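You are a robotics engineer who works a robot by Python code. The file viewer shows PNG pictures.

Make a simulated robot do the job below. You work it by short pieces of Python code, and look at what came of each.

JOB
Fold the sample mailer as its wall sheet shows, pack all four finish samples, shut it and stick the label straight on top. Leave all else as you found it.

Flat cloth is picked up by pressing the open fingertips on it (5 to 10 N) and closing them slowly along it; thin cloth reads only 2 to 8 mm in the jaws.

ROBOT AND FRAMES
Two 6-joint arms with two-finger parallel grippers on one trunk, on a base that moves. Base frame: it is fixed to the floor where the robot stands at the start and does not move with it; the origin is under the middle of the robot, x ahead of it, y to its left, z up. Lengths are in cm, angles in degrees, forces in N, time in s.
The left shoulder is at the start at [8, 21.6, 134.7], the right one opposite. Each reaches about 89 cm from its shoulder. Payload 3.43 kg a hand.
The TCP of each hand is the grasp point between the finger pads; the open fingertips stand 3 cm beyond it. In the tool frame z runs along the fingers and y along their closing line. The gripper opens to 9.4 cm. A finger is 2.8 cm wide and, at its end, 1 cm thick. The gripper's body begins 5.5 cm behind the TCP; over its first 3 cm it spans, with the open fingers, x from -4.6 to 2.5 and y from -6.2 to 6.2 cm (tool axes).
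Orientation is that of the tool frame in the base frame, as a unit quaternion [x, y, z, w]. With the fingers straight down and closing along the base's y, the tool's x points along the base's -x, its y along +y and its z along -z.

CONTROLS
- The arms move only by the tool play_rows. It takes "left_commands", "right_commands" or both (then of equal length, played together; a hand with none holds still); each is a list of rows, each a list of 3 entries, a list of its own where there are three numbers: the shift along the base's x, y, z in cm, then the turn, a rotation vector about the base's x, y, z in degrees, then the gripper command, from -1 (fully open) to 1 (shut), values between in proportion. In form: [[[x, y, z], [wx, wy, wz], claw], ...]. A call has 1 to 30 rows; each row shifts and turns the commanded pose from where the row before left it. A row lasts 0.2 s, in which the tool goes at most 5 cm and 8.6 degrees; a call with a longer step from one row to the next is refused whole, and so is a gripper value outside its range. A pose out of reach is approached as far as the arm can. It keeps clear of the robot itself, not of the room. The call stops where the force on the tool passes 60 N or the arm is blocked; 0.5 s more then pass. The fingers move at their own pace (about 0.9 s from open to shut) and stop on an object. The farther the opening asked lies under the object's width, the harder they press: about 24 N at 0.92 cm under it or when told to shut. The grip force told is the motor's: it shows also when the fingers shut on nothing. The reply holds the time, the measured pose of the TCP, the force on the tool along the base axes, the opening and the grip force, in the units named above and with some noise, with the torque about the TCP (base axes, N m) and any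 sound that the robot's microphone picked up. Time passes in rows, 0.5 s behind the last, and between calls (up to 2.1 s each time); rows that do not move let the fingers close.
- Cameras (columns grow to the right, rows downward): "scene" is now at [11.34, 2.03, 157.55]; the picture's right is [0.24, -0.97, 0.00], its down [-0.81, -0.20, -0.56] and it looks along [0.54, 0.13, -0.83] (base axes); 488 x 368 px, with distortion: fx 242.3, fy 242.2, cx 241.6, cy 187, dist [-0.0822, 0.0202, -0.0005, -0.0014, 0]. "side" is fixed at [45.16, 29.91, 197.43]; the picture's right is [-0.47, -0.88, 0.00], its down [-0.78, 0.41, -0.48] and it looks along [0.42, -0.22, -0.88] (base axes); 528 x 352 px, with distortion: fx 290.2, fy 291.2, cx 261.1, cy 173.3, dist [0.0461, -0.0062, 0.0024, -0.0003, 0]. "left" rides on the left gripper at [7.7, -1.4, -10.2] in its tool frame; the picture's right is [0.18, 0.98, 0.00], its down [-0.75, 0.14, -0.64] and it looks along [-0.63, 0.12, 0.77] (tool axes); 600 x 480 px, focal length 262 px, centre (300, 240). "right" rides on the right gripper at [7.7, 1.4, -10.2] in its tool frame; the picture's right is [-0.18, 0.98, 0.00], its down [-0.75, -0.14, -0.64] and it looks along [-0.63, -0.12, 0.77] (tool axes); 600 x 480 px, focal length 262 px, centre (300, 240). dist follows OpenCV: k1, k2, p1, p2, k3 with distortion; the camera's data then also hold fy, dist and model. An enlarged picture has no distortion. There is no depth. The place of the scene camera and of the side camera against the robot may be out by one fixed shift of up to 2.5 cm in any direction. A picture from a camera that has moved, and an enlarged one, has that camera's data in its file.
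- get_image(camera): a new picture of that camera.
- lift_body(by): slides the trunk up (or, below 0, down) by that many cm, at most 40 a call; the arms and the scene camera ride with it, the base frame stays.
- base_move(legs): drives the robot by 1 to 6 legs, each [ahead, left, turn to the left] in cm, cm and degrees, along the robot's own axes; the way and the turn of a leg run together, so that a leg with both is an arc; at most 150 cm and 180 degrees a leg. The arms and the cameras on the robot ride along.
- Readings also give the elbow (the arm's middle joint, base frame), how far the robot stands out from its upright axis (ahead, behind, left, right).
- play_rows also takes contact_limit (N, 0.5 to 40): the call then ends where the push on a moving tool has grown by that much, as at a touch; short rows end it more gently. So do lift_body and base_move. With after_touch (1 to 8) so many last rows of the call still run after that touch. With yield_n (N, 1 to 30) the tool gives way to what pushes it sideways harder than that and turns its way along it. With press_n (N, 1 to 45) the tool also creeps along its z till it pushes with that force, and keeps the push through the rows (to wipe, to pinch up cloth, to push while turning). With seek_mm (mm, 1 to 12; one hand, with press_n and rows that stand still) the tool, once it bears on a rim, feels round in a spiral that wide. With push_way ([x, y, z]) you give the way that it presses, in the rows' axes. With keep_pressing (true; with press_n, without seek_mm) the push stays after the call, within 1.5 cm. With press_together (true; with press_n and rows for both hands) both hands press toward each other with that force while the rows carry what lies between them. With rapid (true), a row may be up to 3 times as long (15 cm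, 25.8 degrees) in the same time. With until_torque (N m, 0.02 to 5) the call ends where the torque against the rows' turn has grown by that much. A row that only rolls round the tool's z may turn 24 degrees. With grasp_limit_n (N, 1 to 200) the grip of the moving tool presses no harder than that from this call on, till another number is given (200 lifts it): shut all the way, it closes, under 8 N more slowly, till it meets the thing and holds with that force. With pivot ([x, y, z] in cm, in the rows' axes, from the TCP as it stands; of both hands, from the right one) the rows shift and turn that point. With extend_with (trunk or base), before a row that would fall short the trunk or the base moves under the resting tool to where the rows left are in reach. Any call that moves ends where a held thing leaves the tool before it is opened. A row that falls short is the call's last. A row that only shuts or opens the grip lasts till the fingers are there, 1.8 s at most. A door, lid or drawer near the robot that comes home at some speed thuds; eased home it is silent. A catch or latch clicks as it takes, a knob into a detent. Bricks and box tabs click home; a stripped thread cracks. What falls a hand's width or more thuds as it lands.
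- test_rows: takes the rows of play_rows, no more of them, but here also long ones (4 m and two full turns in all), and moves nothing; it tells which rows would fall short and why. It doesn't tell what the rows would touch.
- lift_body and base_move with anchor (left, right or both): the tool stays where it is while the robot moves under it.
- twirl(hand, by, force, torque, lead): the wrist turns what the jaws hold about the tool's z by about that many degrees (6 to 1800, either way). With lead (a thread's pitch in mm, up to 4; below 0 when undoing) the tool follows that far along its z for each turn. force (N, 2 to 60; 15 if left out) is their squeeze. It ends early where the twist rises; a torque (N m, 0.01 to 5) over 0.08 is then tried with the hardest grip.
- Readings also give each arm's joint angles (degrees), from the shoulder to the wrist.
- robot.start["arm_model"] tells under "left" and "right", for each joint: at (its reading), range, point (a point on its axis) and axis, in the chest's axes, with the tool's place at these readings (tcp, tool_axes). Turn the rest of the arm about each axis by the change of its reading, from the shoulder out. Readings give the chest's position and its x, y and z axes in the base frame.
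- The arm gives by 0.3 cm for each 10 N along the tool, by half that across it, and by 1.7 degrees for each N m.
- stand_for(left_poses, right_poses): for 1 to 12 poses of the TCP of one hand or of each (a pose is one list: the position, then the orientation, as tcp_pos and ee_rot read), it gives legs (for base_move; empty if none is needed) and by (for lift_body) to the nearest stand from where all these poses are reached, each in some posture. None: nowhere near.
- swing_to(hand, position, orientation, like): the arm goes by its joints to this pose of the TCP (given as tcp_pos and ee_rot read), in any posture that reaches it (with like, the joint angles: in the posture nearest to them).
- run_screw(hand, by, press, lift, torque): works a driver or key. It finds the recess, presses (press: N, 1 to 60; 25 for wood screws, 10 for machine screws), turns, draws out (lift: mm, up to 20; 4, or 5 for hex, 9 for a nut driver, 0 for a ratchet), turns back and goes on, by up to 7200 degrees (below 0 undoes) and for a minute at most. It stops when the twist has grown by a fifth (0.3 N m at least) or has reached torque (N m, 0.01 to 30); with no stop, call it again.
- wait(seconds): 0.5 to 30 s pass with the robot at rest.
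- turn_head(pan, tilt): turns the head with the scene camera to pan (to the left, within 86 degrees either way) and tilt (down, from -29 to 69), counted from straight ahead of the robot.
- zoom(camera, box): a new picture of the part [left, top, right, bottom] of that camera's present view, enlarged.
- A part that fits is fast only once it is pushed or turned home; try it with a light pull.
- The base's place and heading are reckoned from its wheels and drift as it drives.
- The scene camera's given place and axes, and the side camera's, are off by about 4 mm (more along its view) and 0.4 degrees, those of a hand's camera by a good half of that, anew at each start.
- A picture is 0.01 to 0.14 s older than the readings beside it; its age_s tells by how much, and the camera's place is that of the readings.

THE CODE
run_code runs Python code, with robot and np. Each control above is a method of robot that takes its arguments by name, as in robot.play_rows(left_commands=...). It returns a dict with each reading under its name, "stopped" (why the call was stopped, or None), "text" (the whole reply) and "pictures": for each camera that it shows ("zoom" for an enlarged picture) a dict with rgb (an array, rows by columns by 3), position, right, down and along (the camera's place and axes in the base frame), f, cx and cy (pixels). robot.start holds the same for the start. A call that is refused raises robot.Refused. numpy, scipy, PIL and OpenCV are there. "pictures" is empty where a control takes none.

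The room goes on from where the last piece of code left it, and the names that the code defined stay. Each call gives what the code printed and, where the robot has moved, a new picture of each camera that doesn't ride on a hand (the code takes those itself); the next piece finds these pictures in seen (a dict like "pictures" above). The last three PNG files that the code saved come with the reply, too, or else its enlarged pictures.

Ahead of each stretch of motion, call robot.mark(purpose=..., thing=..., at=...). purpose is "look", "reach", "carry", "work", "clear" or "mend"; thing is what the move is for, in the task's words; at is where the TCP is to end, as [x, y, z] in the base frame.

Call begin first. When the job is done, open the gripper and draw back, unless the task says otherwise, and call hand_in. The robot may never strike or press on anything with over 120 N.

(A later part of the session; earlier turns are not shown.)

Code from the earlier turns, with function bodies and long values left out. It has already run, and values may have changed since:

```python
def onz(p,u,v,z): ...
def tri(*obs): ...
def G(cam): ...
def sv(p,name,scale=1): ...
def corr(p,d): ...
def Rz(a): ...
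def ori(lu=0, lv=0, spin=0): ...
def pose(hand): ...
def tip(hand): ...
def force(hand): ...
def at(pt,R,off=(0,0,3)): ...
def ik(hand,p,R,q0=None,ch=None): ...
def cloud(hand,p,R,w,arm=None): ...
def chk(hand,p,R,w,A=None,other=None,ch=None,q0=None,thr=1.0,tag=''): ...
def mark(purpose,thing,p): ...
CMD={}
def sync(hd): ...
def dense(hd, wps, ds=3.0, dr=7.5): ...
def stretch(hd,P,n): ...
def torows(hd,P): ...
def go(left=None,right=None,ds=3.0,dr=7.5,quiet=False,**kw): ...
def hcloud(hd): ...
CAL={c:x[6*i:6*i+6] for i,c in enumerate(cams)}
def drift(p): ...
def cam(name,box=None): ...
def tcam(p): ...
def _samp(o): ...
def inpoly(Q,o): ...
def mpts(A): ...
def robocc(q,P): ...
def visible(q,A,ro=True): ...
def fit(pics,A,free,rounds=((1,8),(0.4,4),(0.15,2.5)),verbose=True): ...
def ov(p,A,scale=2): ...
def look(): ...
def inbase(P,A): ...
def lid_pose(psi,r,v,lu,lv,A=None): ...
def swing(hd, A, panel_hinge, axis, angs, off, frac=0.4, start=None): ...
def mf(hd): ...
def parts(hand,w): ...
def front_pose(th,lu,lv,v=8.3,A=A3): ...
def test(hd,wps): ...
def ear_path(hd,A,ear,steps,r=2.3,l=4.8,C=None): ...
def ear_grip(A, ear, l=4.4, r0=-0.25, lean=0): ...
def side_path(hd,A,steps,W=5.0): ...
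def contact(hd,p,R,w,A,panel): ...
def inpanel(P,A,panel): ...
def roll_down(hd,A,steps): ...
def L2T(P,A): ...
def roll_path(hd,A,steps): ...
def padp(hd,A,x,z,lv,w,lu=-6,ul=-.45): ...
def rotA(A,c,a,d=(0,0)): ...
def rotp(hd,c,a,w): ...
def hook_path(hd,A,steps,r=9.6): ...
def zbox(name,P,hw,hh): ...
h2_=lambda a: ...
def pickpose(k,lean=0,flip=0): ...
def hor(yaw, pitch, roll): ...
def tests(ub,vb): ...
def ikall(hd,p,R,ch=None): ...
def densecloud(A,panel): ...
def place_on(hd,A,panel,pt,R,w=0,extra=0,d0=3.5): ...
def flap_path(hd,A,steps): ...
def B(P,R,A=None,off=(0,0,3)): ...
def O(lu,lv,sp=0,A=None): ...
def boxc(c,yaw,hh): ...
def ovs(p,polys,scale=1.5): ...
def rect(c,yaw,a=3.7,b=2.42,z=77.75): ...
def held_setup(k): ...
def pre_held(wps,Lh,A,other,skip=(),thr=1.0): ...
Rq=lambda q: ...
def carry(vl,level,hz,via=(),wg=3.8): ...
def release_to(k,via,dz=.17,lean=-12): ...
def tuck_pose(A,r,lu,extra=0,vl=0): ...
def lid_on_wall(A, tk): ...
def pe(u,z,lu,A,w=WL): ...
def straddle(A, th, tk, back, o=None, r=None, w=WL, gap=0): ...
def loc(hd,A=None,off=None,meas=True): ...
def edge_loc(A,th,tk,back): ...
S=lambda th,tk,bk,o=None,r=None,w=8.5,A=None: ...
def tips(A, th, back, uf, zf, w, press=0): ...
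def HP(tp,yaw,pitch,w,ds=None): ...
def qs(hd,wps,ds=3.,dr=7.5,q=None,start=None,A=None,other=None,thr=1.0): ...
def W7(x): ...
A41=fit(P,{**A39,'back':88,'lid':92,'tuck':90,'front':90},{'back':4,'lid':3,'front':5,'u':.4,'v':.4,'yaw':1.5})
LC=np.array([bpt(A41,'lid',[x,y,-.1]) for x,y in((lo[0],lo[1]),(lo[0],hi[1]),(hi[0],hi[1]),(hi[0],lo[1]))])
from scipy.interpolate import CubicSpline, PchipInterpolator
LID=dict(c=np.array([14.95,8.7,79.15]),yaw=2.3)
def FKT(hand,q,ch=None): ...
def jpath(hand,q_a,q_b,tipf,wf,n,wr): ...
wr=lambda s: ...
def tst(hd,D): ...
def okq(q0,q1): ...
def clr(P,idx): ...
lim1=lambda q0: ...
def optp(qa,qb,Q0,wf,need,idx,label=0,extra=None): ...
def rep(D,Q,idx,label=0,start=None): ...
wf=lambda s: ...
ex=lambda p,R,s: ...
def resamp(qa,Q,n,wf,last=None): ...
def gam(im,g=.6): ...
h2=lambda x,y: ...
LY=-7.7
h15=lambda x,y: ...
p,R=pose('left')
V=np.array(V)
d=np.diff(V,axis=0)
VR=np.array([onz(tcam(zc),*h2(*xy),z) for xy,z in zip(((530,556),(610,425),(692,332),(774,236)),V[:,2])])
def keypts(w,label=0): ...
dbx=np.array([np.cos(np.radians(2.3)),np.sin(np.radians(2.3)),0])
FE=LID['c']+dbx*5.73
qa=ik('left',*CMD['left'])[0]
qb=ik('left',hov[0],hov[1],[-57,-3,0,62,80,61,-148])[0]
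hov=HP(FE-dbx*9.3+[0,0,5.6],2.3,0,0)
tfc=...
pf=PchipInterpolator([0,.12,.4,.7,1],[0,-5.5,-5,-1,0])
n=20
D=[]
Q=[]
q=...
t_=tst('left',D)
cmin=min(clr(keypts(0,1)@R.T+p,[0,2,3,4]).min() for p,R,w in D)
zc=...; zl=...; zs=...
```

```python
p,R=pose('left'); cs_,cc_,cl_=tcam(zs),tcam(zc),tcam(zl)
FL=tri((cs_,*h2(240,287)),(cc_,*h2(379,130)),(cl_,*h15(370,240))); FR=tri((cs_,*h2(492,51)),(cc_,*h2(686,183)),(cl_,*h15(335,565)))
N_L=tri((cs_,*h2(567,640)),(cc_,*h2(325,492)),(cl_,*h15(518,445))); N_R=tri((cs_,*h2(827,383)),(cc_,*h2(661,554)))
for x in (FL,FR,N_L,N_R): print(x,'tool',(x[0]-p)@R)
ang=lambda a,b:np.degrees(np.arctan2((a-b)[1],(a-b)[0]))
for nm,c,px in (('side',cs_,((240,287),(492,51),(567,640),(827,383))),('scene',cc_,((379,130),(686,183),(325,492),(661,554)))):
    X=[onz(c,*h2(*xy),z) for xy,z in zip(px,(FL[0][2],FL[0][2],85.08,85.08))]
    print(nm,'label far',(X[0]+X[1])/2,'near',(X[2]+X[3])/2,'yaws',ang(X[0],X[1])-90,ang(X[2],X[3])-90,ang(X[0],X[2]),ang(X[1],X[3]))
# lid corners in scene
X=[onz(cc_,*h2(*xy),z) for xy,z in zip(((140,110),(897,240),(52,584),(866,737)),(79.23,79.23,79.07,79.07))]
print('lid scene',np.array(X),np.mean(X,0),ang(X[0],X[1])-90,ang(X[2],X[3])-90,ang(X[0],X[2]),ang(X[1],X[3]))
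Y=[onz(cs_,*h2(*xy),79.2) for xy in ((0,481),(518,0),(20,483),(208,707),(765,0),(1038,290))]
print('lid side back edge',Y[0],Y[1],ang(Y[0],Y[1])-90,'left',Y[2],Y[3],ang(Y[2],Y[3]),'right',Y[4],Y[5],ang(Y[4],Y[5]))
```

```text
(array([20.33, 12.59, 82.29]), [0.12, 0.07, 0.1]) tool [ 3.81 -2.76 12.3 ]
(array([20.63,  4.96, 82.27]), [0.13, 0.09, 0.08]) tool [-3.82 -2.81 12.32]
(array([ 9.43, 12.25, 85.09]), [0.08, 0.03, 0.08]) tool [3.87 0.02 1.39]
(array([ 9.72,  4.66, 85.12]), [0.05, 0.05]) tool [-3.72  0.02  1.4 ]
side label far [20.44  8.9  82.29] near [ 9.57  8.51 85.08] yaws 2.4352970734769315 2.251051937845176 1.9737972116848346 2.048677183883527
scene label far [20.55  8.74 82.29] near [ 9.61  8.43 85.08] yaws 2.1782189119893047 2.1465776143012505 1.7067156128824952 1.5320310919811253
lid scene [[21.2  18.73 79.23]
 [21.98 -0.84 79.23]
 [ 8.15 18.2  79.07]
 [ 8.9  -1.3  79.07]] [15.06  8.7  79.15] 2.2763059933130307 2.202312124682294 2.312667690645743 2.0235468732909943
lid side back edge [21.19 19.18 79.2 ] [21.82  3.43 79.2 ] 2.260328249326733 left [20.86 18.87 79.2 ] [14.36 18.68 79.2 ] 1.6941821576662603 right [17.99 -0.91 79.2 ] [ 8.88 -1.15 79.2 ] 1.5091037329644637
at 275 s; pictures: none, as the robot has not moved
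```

```python
LID=dict(c=np.array([15.0,8.72,79.15]),yaw=2.25); FE=LID['c']+dbx*5.72; FE[2]=79.22; nbx=np.array([-dbx[1],dbx[0],0])
off=np.array([-.15,-.1,.25]); HY=2.4
def LP(back,z,pitch,w=0): 
    t=FE-dbx*back; t[2]=z; return HP(t-off,HY,pitch,w)
Lw=[LP(9.21,82.35,2),LP(9.5,81.4,6),LP(9.66,80.65,10)]
def RP(a,z,w=0,lu=-6,lv=0,sp=0,b=0):
    R=Rz(2.25)@ori(lu,lv,sp); t=LID['c']+dbx*a+nbx*b; t[2]=z; return (at(t,R),R,w)
Rw=[RP(2.2,85.8,2.2,-3,-10,42,-5),RP(3.8,82.0,0)]
DL=dense('left',[x+(.6,) for x in Lw]); DR=dense('right',Rw,3,8.2); print(len(DL),len(DR))
n=max(len(DL),len(DR)); DL=stretch('left',DL,n); DR=stretch('right',DR,n)
ql=qr=None
for a,b in list(zip(DL,DR))[::2]+[(DL[-1],DR[-1])]:
    ql,arml=chk('left',*a,A41,None,q0=ql,thr=.8,tag=str(np.round(a[0]+3*a[1][:,2],1)))
    qr,_=chk('right',*b,A41,cloud('left',*a,arml),q0=qr,thr=2.5,tag=str(np.round(b[0]+3*b[1][:,2],1)))
t_=robot.test_rows(left_commands=torows('left',DL),right_commands=torows('right',DR))['text']; print(t_)
```

```text
8 13
[11.4  8.6 84.5] left q [ -58   -3   63   74   65 -146] err0.0 mg26 
[14.3 -2.  86.7] right q [  -3    9   95   21 -101  -78] err0.0 mg14 
[11.5  8.6 83.8] left q [ -58   -3   61   74   65 -145] err0.0 mg27 
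[15.4 -0.  86.4] right q [ -8  10  93  17 -99 -61] err0.0 mg16 
[11.6  8.6 83.1] left q [ -58   -2   59   74   64 -144] err0.0 mg28 
[16.4  1.9 86.1] right q [-12  12  91  13 -97 -44] err0.0 mg18 
[11.6  8.7 82.5] left q [ -58   -1   57   74   64 -143] err0.0 mg29 
[17.4  3.8 85.8] right q [-16  14  87   9 -96 -27] err0.0 mg19 
[11.6  8.7 81.8] left q [ -58   -1   57   75   64 -143] err0.0 mg29 
[17.9  5.5 84.5] right q [-20  15  84   5 -93 -10] err0.0 mg22 
[11.4  8.7 81.3] left q [ -58   -2   59   78   62 -145] err0.0 mg27 
[18.4  7.2 83.3] right q [-23  17  79   1 -90   7] err0.0 mg25 
[11.2  8.7 80.4] left q [ -58   -3   62   83   59 -150] err0.0 mg22 front:finb0.5 | lid:tipb0.5,finb0.5 | tuck:finb0.5
[18.8  8.9 82. ] right q [-26  20  73  -2 -87  24] err0.0 mg28 
[11.2  8.7 80.4] left q [ -58   -3   62   83   59 -150] err0.0 mg22 front:finb0.5 | lid:tipb0.5,finb0.5 | tuck:finb0.5
[18.8  8.9 82. ] right q [-26  20  73  -2 -87  24] err0.0 mg28 
every row is in reach
at 275 s; pictures: scene, side
```

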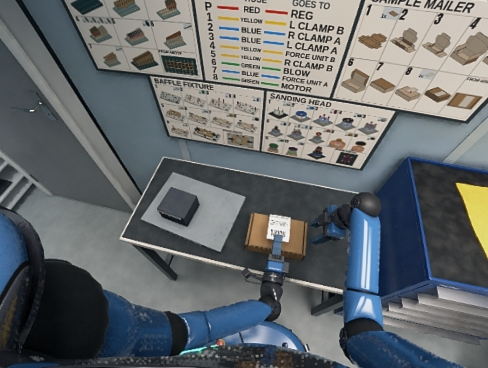

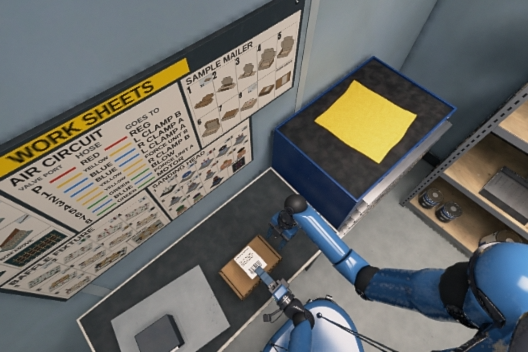

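```python
mark('carry','label',DL[-1][0])
r=go(left=DL,right=DR,ds=5,dr=8.6)
zs=zbox('side',(15,8.7,79.5),30,20); zc=zbox('scene',(15,8.7,79.5),32,24); zl=cam('left',[170,20,420,220]); pR=cam('right')
TGT=rect(LID['c'],2.25,5.72,3.8,79.2)
sv(ovs(zc,[TGT],2),'b.png'); sv(ovs(zl,[TGT],1.5),'l.png'); sv(ovs(pR,[TGT],1.5),'r.png')
```

```text
left tcp [ 8.33  8.61 80.94] tip [11.29  8.72 80.44] lean [-80.3 -12.3] F [ 0.78 -0.19 -0.6 ] T [0.02 0.01 0.01] w 0.05 g 24.0 q [-57.4, -3.3, 0.0, 62.7, 82.6, 58.9, -149.4]
right tcp [18.48  8.81 85.11] tip [18.8   8.83 82.13] lean [-6.2 -0.4] F [-0.48 -0.3  -0.2 ] T [ 0.    0.   -0.07] w 0.0 g 18.8 q [-26.3, 19.9, 0.0, 73.2, -2.4, -87.5, 24.1]
chest [-34.42   9.07 140.27] t 279.0
>> left joints allow a turn about the tool's z of: [20.0, -320.0]
>> right joints allow a turn about the tool's z of: [140.0, -190.0]
left meas-cmd [0.07 0.07 0.02] [-0.5  -0.34 -0.19]
right meas-cmd [-0.01 -0.05  0.13] [ 0.2  -0.15 -0.1 ]
Traceback (most recent call last):
  File "code104", line 2, in zbox
    g=cam(name); c0=proj(tcam(g),np.array(P)[None])[0]; return cam(name,[int(c0[0]-hw),int(c0[1]-hh),int(c0[0]+hw),int(c0[1]+hh)])
  File "code24", line 16, in cam
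    if name=='side': return drift(corr(p,CAL['side']))
                            ~~~~~^^^^^^^^^^^^^^^^^^^^^
  File "code24", line 11, in drift
    q=dict(p); R=Rz(DR[2]); q['position']=R@(p['position']-[67,15,0])+[67+DR[0],15+DR[1],0]
                 ~~^^^^^^^
  File "code14", line 8, in Rz
    def Rz(a): return Rot.from_euler('z',a,degrees=True).as_matrix()
                      ~~~~~~~~~~~~~~^^^^^^^^^^^^^^^^^^^^
ValueError: setting an array element with a sequence. The requested array has an inhomogeneous shape after 1 dimensions. The detected shape was (3,) + inhomogeneous part.
at 279 s; pictures: scene, side
```

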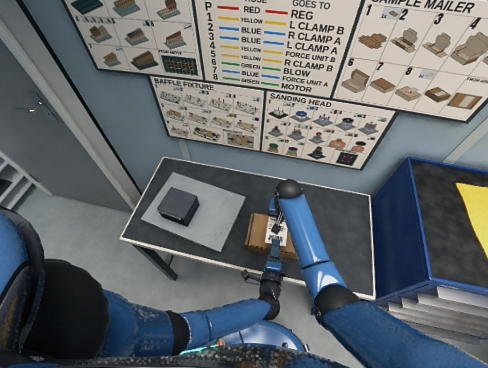

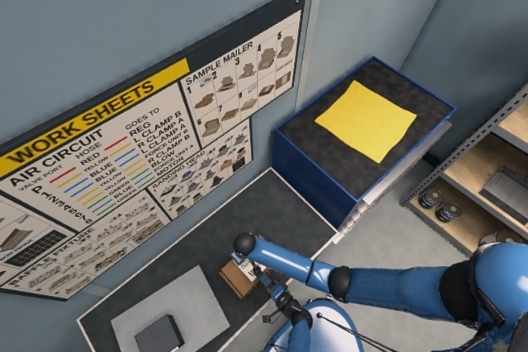

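```python
raw=corr(G('side'),CAL['side'])
a_=np.degrees(np.arctan2(zs['right'][1],zs['right'][0])-np.arctan2(raw['right'][1],raw['right'][0]))
t_=zs['position']-Rz(a_)@(raw['position']-[67,15,0])-[67,15,0]
DR=np.array([t_[0],t_[1],a_]); print(DR,t_)
zs=zbox('side',(15,8.7,79.5),30,20); zc=zbox('scene',(15,8.7,79.5),32,24); zl=cam('left',[170,20,420,220]); pR=cam('right')
TGT=rect(LID['c'],2.25,5.72,3.8,79.2)
sv(ovs(zc,[TGT],2),'b.png'); sv(ovs(zl,[TGT],1.5),'l.png'); sv(ovs(pR,[TGT],1.5),'r.png')
```

```text
[-0.1   0.42  0.33] [-0.1   0.42  0.  ]
at 279 s; pictures: b.png, l.png, r.png
```

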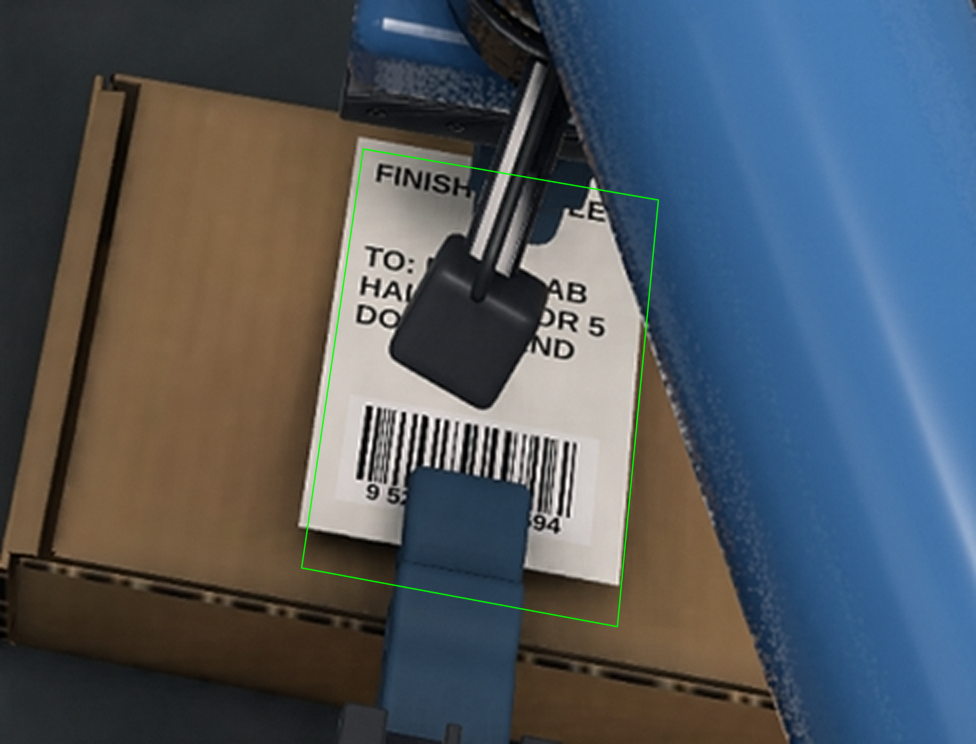

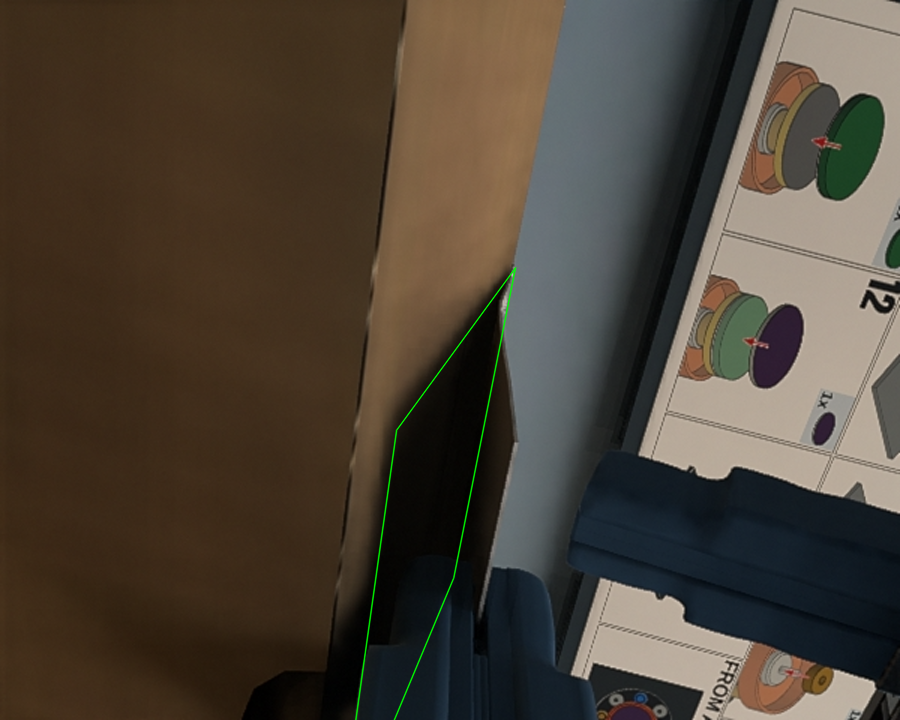

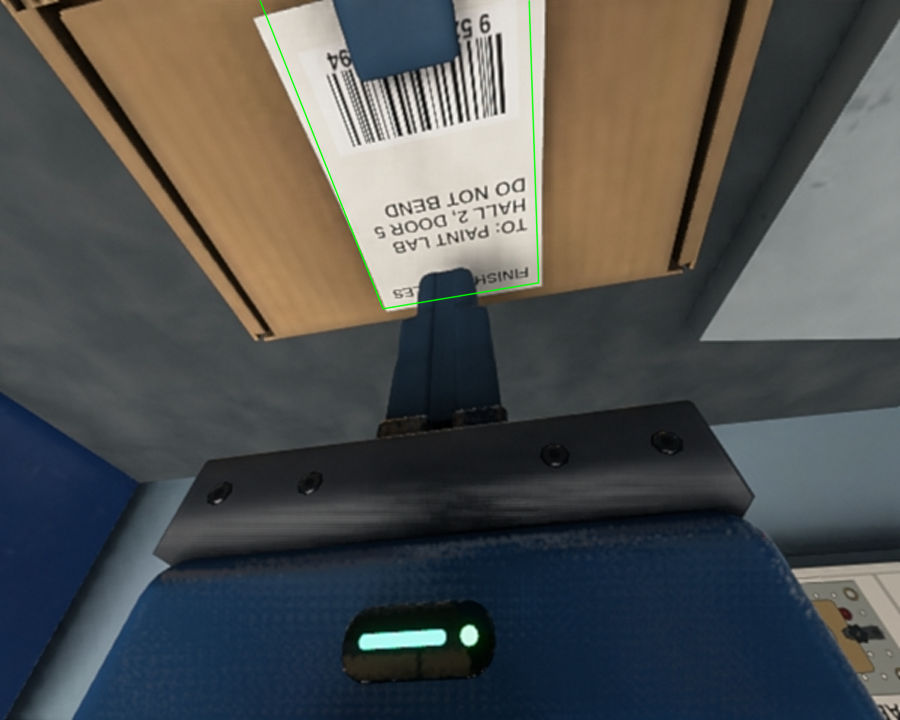

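```python
pl,Rl=CMD['left']; Lw=[(pl+[-.27,-.14,.1],Rl,0)]; Rw=[RP(5.0,79.75,0)]
mark('work','label',Rw[-1][0])
r=go(left=Lw,right=Rw,ds=.9,quiet=True)
zc=zbox('scene',(15,8.7,79.5),32,24); X=onz(tcam(zc),*h2(357,138),79.22)
pR=cam('right'); sv(ovs(zc,[TGT],2),'b.png'); sv(ovs(pR,[TGT],1.5),'r.png')
print(tip('left'),tip('right'),force('left'),force('right'))
```

```text
[10.94  8.55 80.57] [19.96  8.87 79.84] [-0.2   0.46 -0.3 ] [-0.12  0.34  0.  ]
at 280 s; pictures: scene, side, b.png, r.png
```

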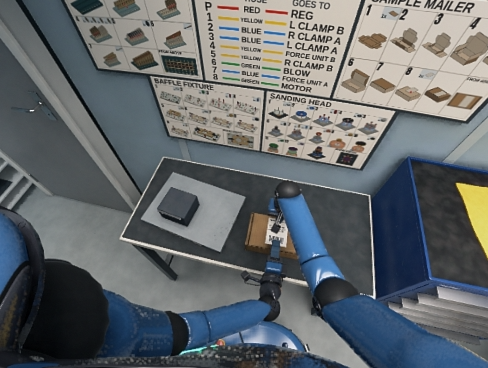

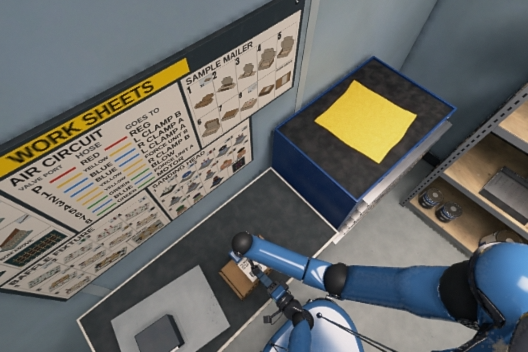

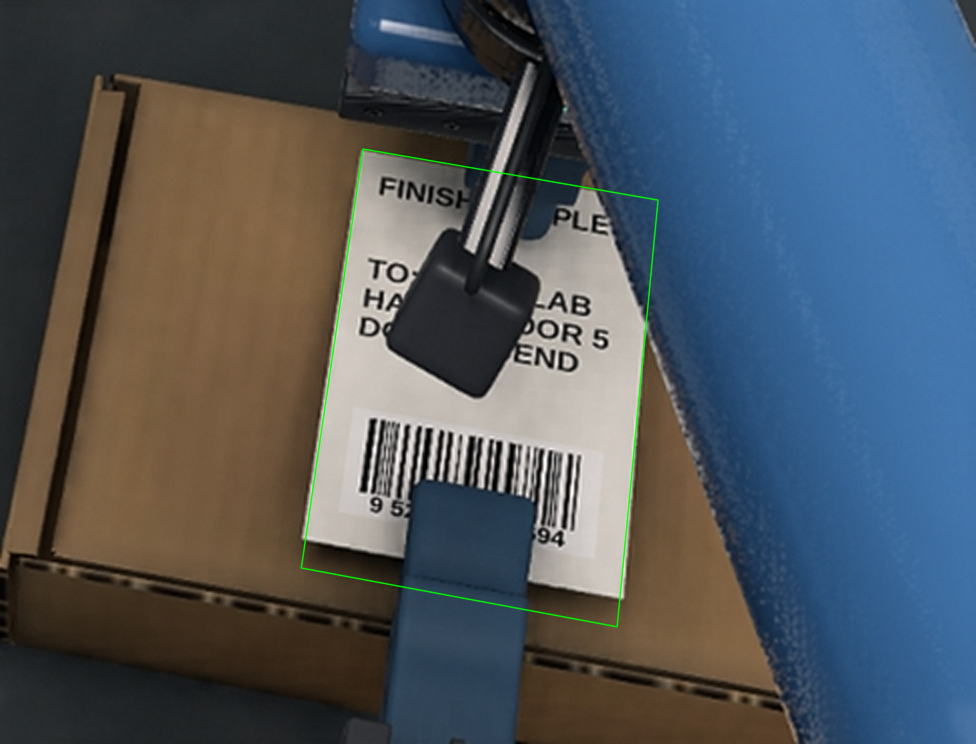

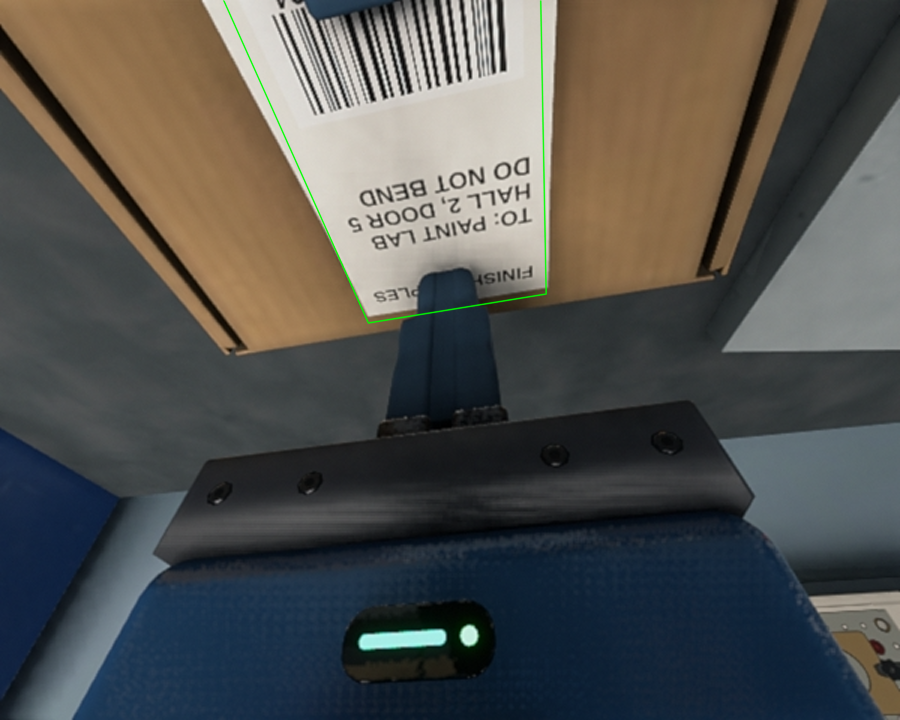

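```python
pr,Rr_=CMD['right']
mark('work','label',pr-[0,0,.6])
r=go(right=[(pr,Rr_,0)]*5,press_n=8,keep_pressing=True)
print(r['text'][:200]); print([l for l in r['text'].split('\n') if 'sound' in l.lower() or 'press' in l.lower() or 'mean' in l.lower()])
print(tip('left'),force('left'))
zc=zbox('scene',(15,8.7,79.5),32,24); zl=cam('left',[170,20,420,220]); sv(ovs(zc,[TGT],2),'b.png'); sv(zl['rgb'],'l.png',1.5)
```

```text
left tcp [ 8.03  8.44 81.08] tip [10.99  8.55 80.58] lean [-80.3 -12.4] F [ 3.49 -0.02 -0.1 ] T [0.03 0.02 0.01] w 0.05 g 24.4 q [-58.0, -3.5, 0.0, 63.0, 83.1, 59.4, -150.0]
right tcp [19.76  8.84 82.3 ] tip [20.07  8.85 79.32] lean [-5.9 -0.2] F [-2.9  -0.95  7.2 ] T [-0.04  0.18 -0.01] w 0.0 g 18.6 q [-25.7, 23.0, 0.0, 63.5, -2.3, -81.0, 23.7]
chest [-34.55   9.16 140.25] t 281.4
>> right joints allow a turn about the tool's z of: [140.0, -190.0]
right meas-cmd [0. 0. 0.] [0. 0. 0.]
clock: 281.4
left_tcp_pos: [61.06, 22.42, 81.08]
left_ee_rot: [0.46, 0.61, 0.513, 0.391]
left_force: [3.4, 0.8, -0.1]
left_mean force: [1.69, 0.27, -0.39]
left_wrist_torque: [0.02, 0.03, 0.01]
left_wi
['left_mean force: [1.69, 0.27, -0.39]', 'right_mean force: [-1.42, -1.05, 4.35]', 'right_still pressing with: 8']
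[10.99  8.55 80.58] [ 3.49 -0.02 -0.1 ]
at 281 s; pictures: scene, side, b.png, l.png
```

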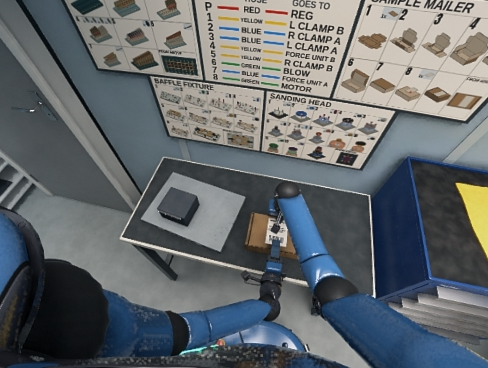

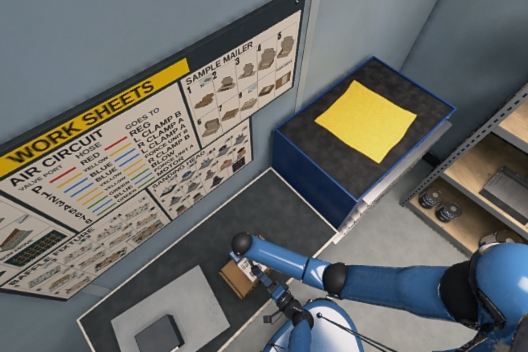

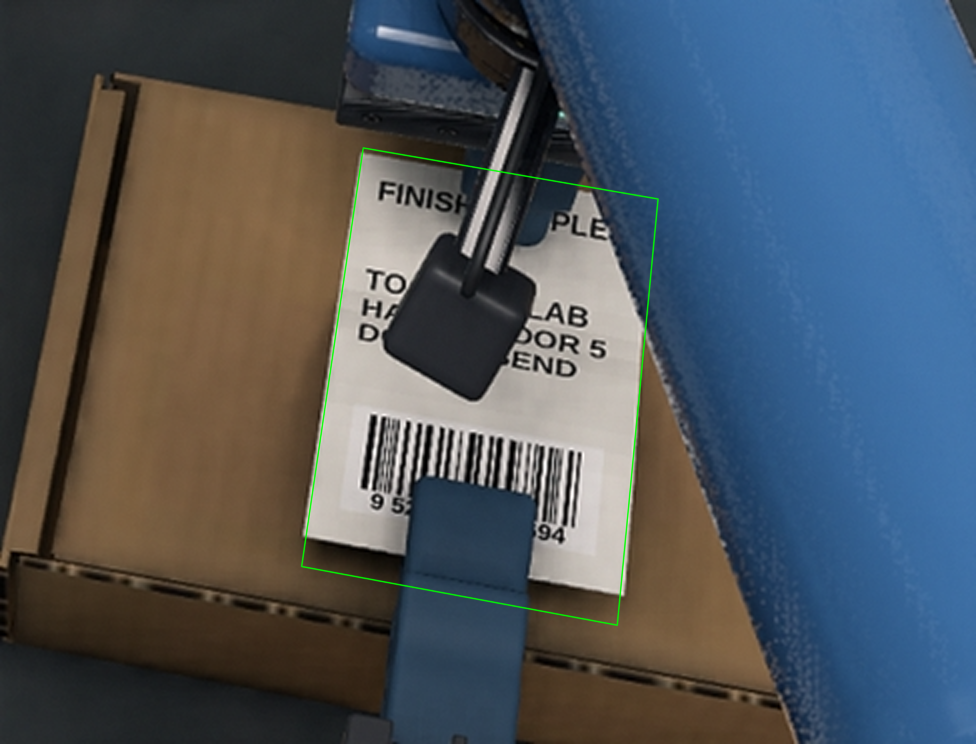

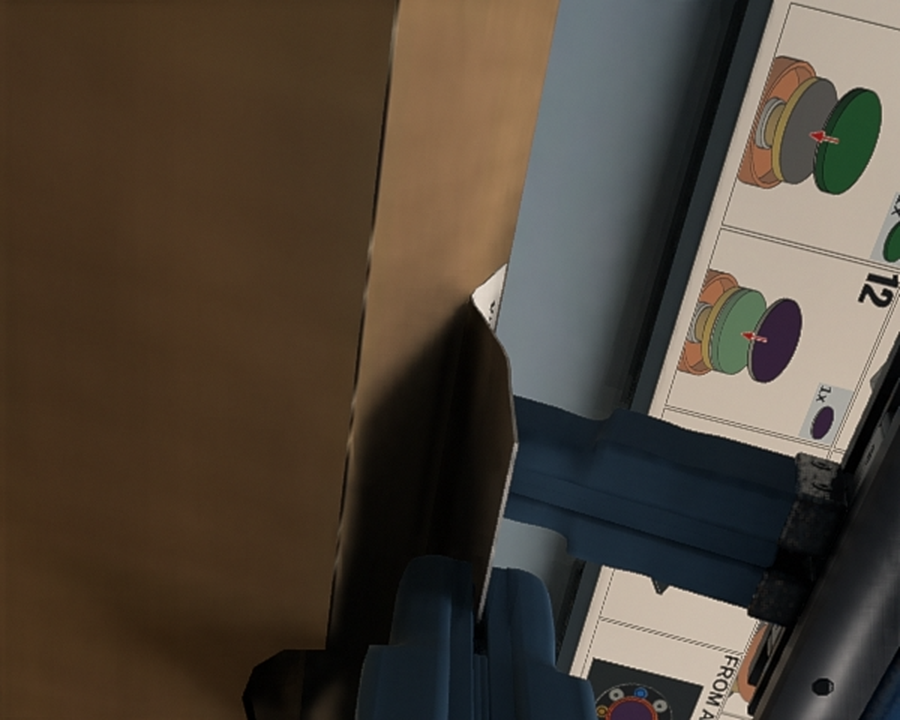

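```python
t0=CMD['left'][0]+3*CMD['left'][1][:,2]; print(t0)
Lw=[HP(t0+[0,0,.2],HY,10,.8),HP(t0+[0,0,.25],HY,10,.8),HP(t0-dbx*2.4+[0,0,.35],HY,10,.9,1.2),HP(t0-dbx*5+[0,.6,.8],HY,10,2,2.0),HP((4.2,13,82.3),HY,10,3.5),HP((3.0,19,83.5),HY,10,5)]
Dn=dense('left',Lw); q=None; oR=hcloud('right')
for x in Dn: q,_=chk('left',*x,A41,oR,q0=q,thr=1.2,tag=str(np.round(x[0]+3*x[1][:,2],1)))
t_=tst('left',Dn); print(t_)
```

```text
[10.94  8.52 80.5 ]
[10.9  8.5 80.7] left q [ -58   -3   63   84   60 -151] err0.0 mg21 front:tipb0.8,finb0.6 | lid:tipb0.4,finb0.6 | tuck:tipb0.8,finb0.6
[10.9  8.5 80.8] left q [ -58   -3   63   84   60 -151] err0.0 mg21 front:tipb0.9,finb0.6 | lid:tipb0.5,finb0.7 | tuck:tipb0.9,finb0.7
[10.1  8.5 80.8] left q [ -60   -4   64   85   61 -151] err0.0 mg21 front:tipb0.7 | lid:tipb0.5 | tuck:tipb0.8
[ 9.3  8.5 80.8] left q [ -61   -5   65   86   62 -152] err0.0 mg20 front:tipb0.6 | lid:tipb0.5 | tuck:tipb0.6
[ 8.5  8.4 80.8] left q [ -63   -5   66   87   64 -152] err0.0 mg20 front:tipb0.5 | lid:tipb0.6 | tuck:tipb0.6
[ 7.2  8.7 81.1] left q [ -65   -7   68   88   66 -152] err0.0 mg20 
[ 5.9  8.9 81.3] left q [ -68   -8   69   89   68 -153] err0.0 mg19 
[ 5.1 11.  81.8] left q [ -68  -12   74   90   68 -154] err0.0 mg18 
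[ 4.2 13.  82.3] left q [ -68  -16   78   90   68 -154] err0.0 mg18 
[ 3.8 15.  82.7] left q [ -67  -19   81   89   67 -154] err0.0 mg18 
[ 3.4 17.  83.1] left q [ -65  -22   84   89   66 -154] err0.0 mg18 
[ 3.  19.  83.5] left q [ -63  -25   87   88   64 -153] err0.0 mg19 
left hand would fall short: row 6, 7 (row 6: the arm would meet the robot's body; short by 1.3 cm and 0.0 degrees; no clear posture reaches the last pose from here; it does with the base -7.1 cm ahead and 7.1 to the left; it does with the tool turned by [-4.0, 14.0, 0.0] degrees about the base axes; with extend_with the robot looks for a place from which the rows are in reach)
at 281 s; pictures: scene, side
```

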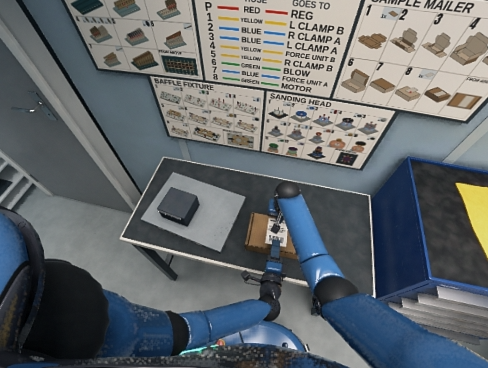

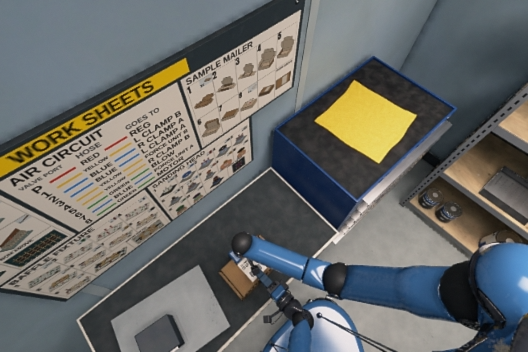

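```python
Lw=[HP(t0+[0,0,.2],HY,10,.8),HP(t0+[0,0,.25],HY,10,.8),HP(t0-dbx*2.3+[0,0,.35],HY,10,.8,1.0),HP((7.4,10.2,81.6),-2,10,1.0,2.0),HP((5.6,14.5,82.8),-6,10,2.5),HP((4.2,19.5,84),-8,10,5)]
Dn=dense('left',Lw); q=None
for x in Dn: q,_=chk('left',*x,A41,oR,q0=q,thr=1.2,tag=str(np.round(x[0]+3*x[1][:,2],1)))
t_=tst('left',Dn); print(t_)
if t_.startswith('every'):
    mark('clear','label',Lw[-1][0])
    r=go(left=Lw); print([l for l in r['text'].split('\n') if 'sound' in l.lower() or 'press' in l.lower()])
    zc=zbox('scene',(15,8.7,79.5),32,24); pL=cam('left'); pR=cam('right'); sv(ovs(zc,[TGT],2),'b.png'); sv(pL['rgb'],'l.png',1.5); sv(ovs(pR,[TGT],1.5),'r.png')
```

```text
[10.9  8.5 80.7] left q [ -58   -3   63   84   60 -151] err0.0 mg21 front:tipb0.8,finb0.6 | lid:tipb0.4,finb0.6 | tuck:tipb0.8,finb0.6
[10.9  8.5 80.8] left q [ -58   -3   63   84   60 -151] err0.0 mg21 front:tipb0.9,finb0.6 | lid:tipb0.5,finb0.7 | tuck:tipb0.9,finb0.7
[10.2  8.5 80.8] left q [ -60   -4   64   85   61 -151] err0.0 mg21 front:tipb0.8 | lid:tipb0.5 | tuck:tipb0.8
[ 9.4  8.5 80.8] left q [ -61   -5   65   86   62 -152] err0.0 mg20 front:tipb0.7 | lid:tipb0.6 | tuck:tipb0.7
[ 8.6  8.4 80.8] left q [ -63   -5   65   87   63 -152] err0.0 mg20 front:tipb0.6 | lid:tipb0.6 | tuck:tipb0.6
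[ 8.   9.3 81.2] left q [ -62   -8   70   85   61 -152] err0.0 mg20 front:tipb1.0 | lid:tipb1.1 | tuck:tipb1.1
[ 7.4 10.2 81.6] left q [ -61  -12   73   84   58 -153] err0.0 mg19 
[ 6.5 12.3 82.2] left q [ -59  -17   78   82   55 -153] err0.0 mg19 
[ 5.6 14.5 82.8] left q [ -57  -21   83   79   51 -152] err0.0 mg20 
[ 4.9 17.  83.4] left q [ -52  -26   87   76   46 -150] err0.0 mg22 
[ 4.2 19.5 84. ] left q [ -46  -30   90   69   40 -146] err0.0 mg26 
every row is in reach
left tcp [ 1.22 20.1  84.49] tip [ 4.14 19.69 83.96] lean [-79.7  38.1] F [-0.09 -0.39 -0.1 ] T [-0.03 -0.01  0.02] w 5.04 g 0.0 q [-44.4, -30.0, 0.0, 90.7, 68.1, 38.8, -145.0]
right tcp [19.77  8.84 82.3 ] tip [20.08  8.86 79.32] lean [-5.9 -0.2] F [-2.63 -1.53  7.9 ] T [-0.02  0.16  0.  ] w 0.0 g 18.8 q [-25.7, 22.9, 0.0, 63.6, -2.3, -81.0, 23.7]
chest [-34.53   9.14 140.25] t 284.2
>> left joints allow a turn about the tool's z of: [20.0, -310.0]
left meas-cmd [-0.05  0.19 -0.03] [-0.06  0.24 -0.11]
['right_still pressing with: 8']
at 284 s; pictures: scene, side, b.png, l.png, r.png
```

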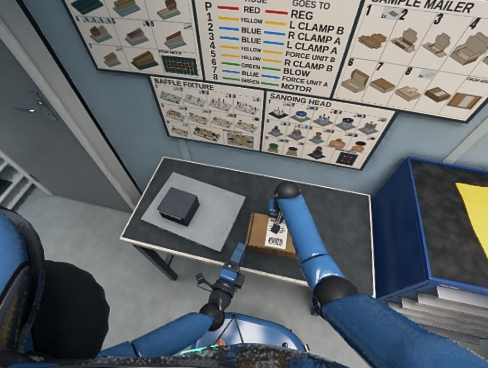

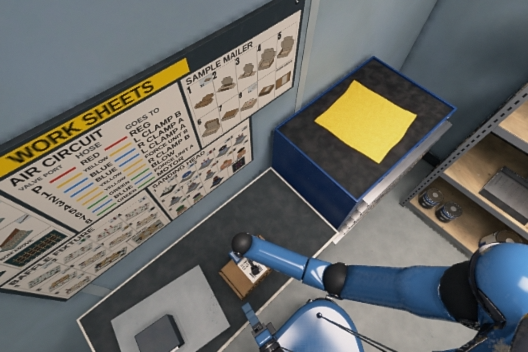

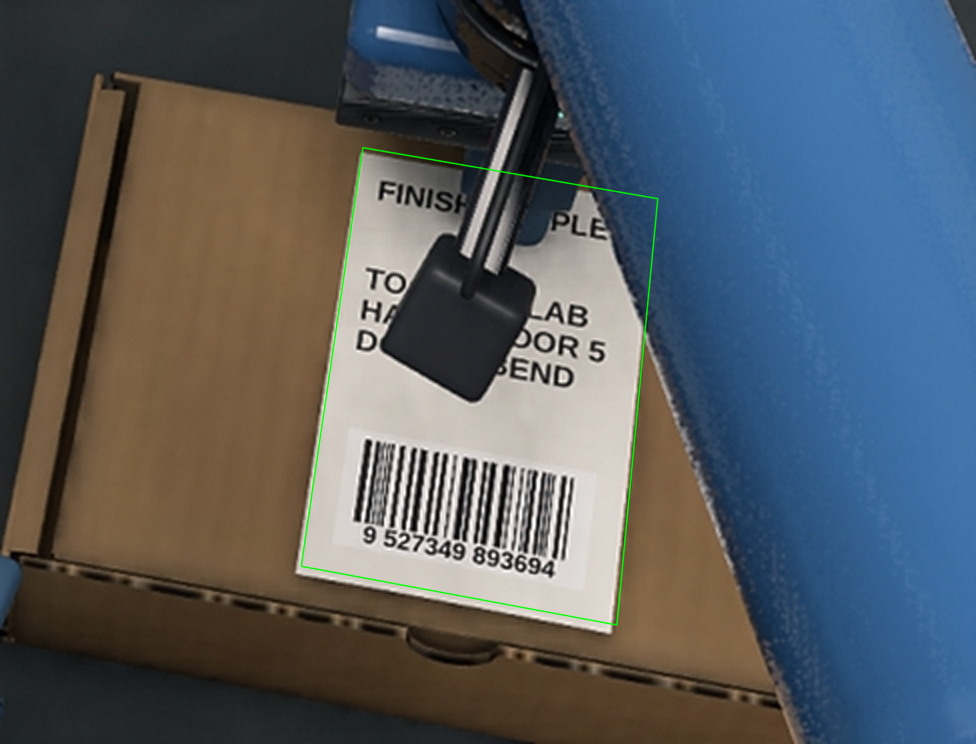

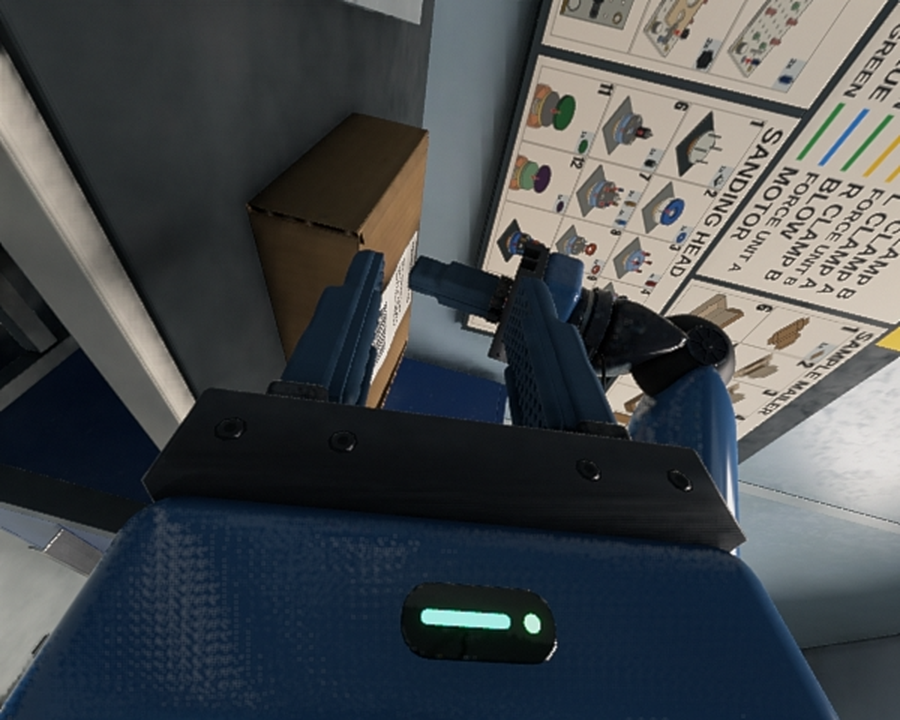

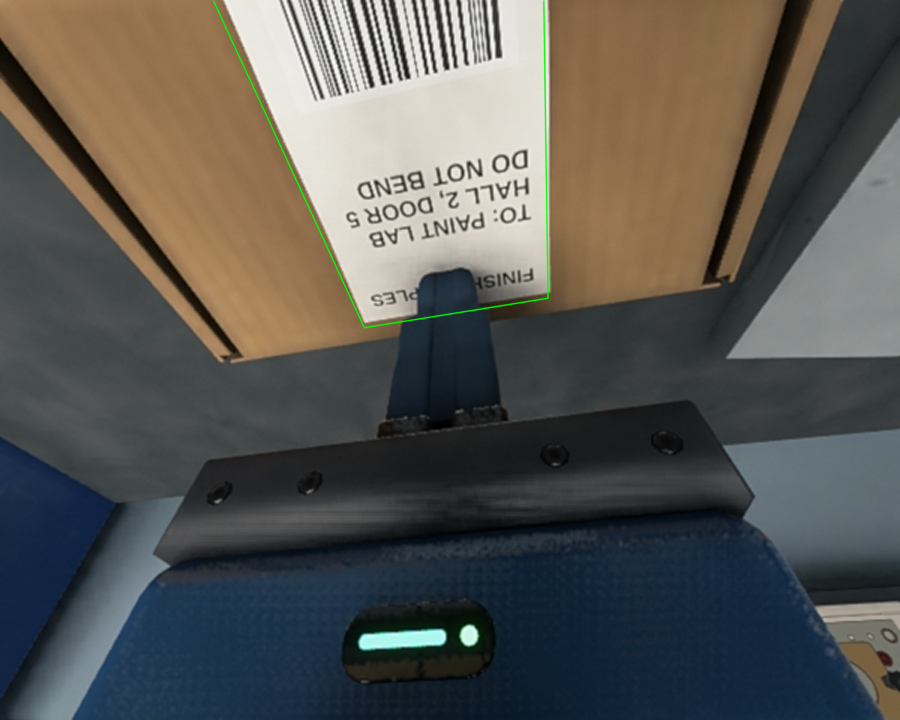

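```python
sync('right'); pr,Rr_=CMD['right']; zc0=zc
tg=pr-dbx*1.3; mark('work','label',pr-dbx*8.8)
r=go(right=[(tg,Rr_,0)],ds=.35,press_n=10,keep_pressing=True)
print([l for l in r['text'].split('\n') if 'sound' in l.lower() or 'press' in l.lower() or 'mean' in l.lower()])
zc=zbox('scene',(15,8.7,79.5),32,24); pR=cam('right'); sv(ovs(zc,[TGT,LC],2),'b.png'); sv(ovs(pR,[TGT,LC],1.5),'r.png')
```

```text
left tcp [ 1.32 20.03 84.63] tip [ 4.24 19.61 84.1 ] lean [-79.7  38.1] F [ 0.15 -0.24  0.8 ] T [-0.01  0.01 -0.01] w 5.04 g 0.2 q [-44.4, -29.9, 0.0, 90.4, 67.9, 38.9, -144.9]
right tcp [18.9   8.9  82.27] tip [19.25  8.92 79.29] lean [-6.7 -0.4] F [ 5.53 -0.1  12.  ] T [-0.03 -0.04  0.  ] w 0.0 g 18.6 q [-26.3, 20.9, 0.0, 66.6, -2.5, -81.3, 24.3]
chest [-34.52   9.16 140.25] t 285.5
>> right joints allow a turn about the tool's z of: [140.0, -190.0]
right meas-cmd [0. 0. 0.] [0. 0. 0.]
['right_still pressing with: 10']
at 286 s; pictures: scene, side, b.png, r.png
```

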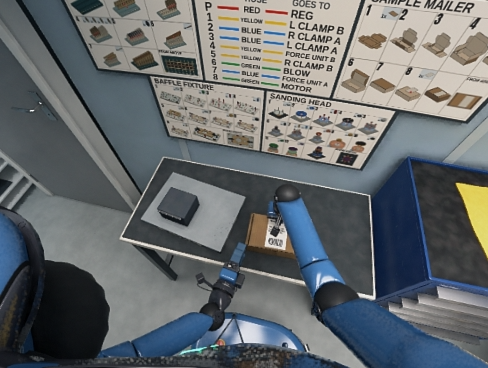

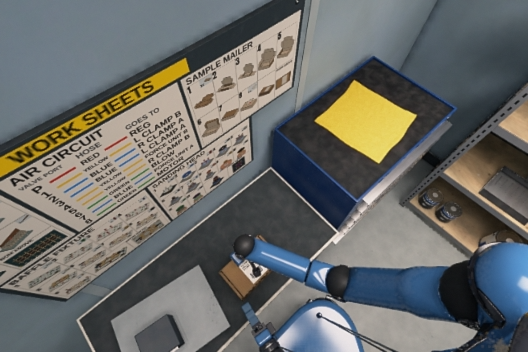

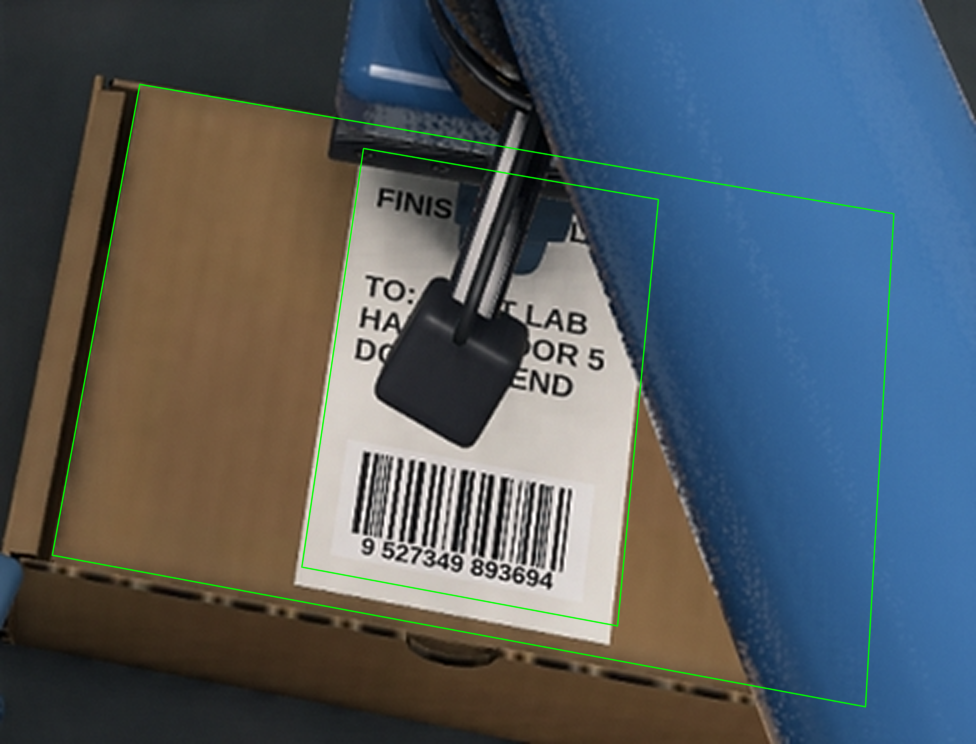

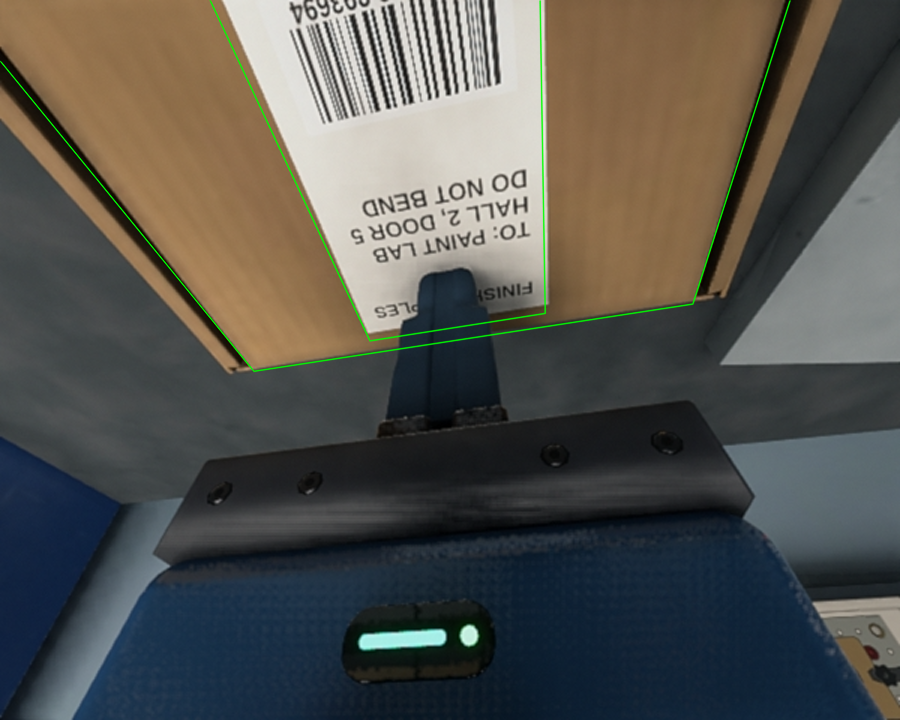

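```python
pr,Rr_=CMD['right']; Rr_=Rz(2.25)@ori(-6,0,0)
tg=pr-dbx*7.7-[0,0,.25]; mark('work','label',tg)
print(tg,tst('right',dense('right',[(tg,Rr_,0)],.6)))
chk('right',tg,Rr_,0,None,hcloud('left'),thr=2.5)
r=go(right=[(tg,Rr_,0),(tg,Rr_,0)],ds=.55,press_n=10,keep_pressing=True)
print([l for l in r['text'].split('\n') if 'sound' in l.lower() or 'press' in l.lower() or 'mean' in l.lower()])
zc=zbox('scene',(15,8.7,79.5),32,24); pR=cam('right'); zl=cam('left',[150,50,370,290]); sv(ovs(zc,[TGT,LC],2),'b.png'); sv(ovs(pR,[TGT,LC],1.5),'r.png'); sv(zl['rgb'],'l.png',1.5)
```

```text
[11.21  8.59 82.02] every row is in reach
 right q [-30   9  83  -3 -87  28] err0.0 mg28 
left tcp [ 1.3  20.03 84.64] tip [ 4.22 19.62 84.11] lean [-79.7  38.1] F [-0.65 -0.56 -0.7 ] T [-0.02  0.04  0.01] w 5.04 g 0.2 q [-44.4, -29.9, 0.0, 90.5, 68.0, 38.8, -144.9]
right tcp [11.27  8.61 81.96] tip [11.59  8.63 78.98] lean [-6.  -0.3] F [ 5.47  0.95 12.2 ] T [-0.01 -0.04  0.01] w 0.0 g 19.0 q [-30.5, 9.2, 0.0, 82.6, -2.7, -86.5, 28.0]
chest [-34.54   9.17 140.25] t 289.1
>> right joints allow a turn about the tool's z of: [140.0, -200.0]
right meas-cmd [0. 0. 0.] [0. 0. 0.]
['right_still pressing with: 10']
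at 289 s; pictures: scene, side, b.png, r.png, l.png
```

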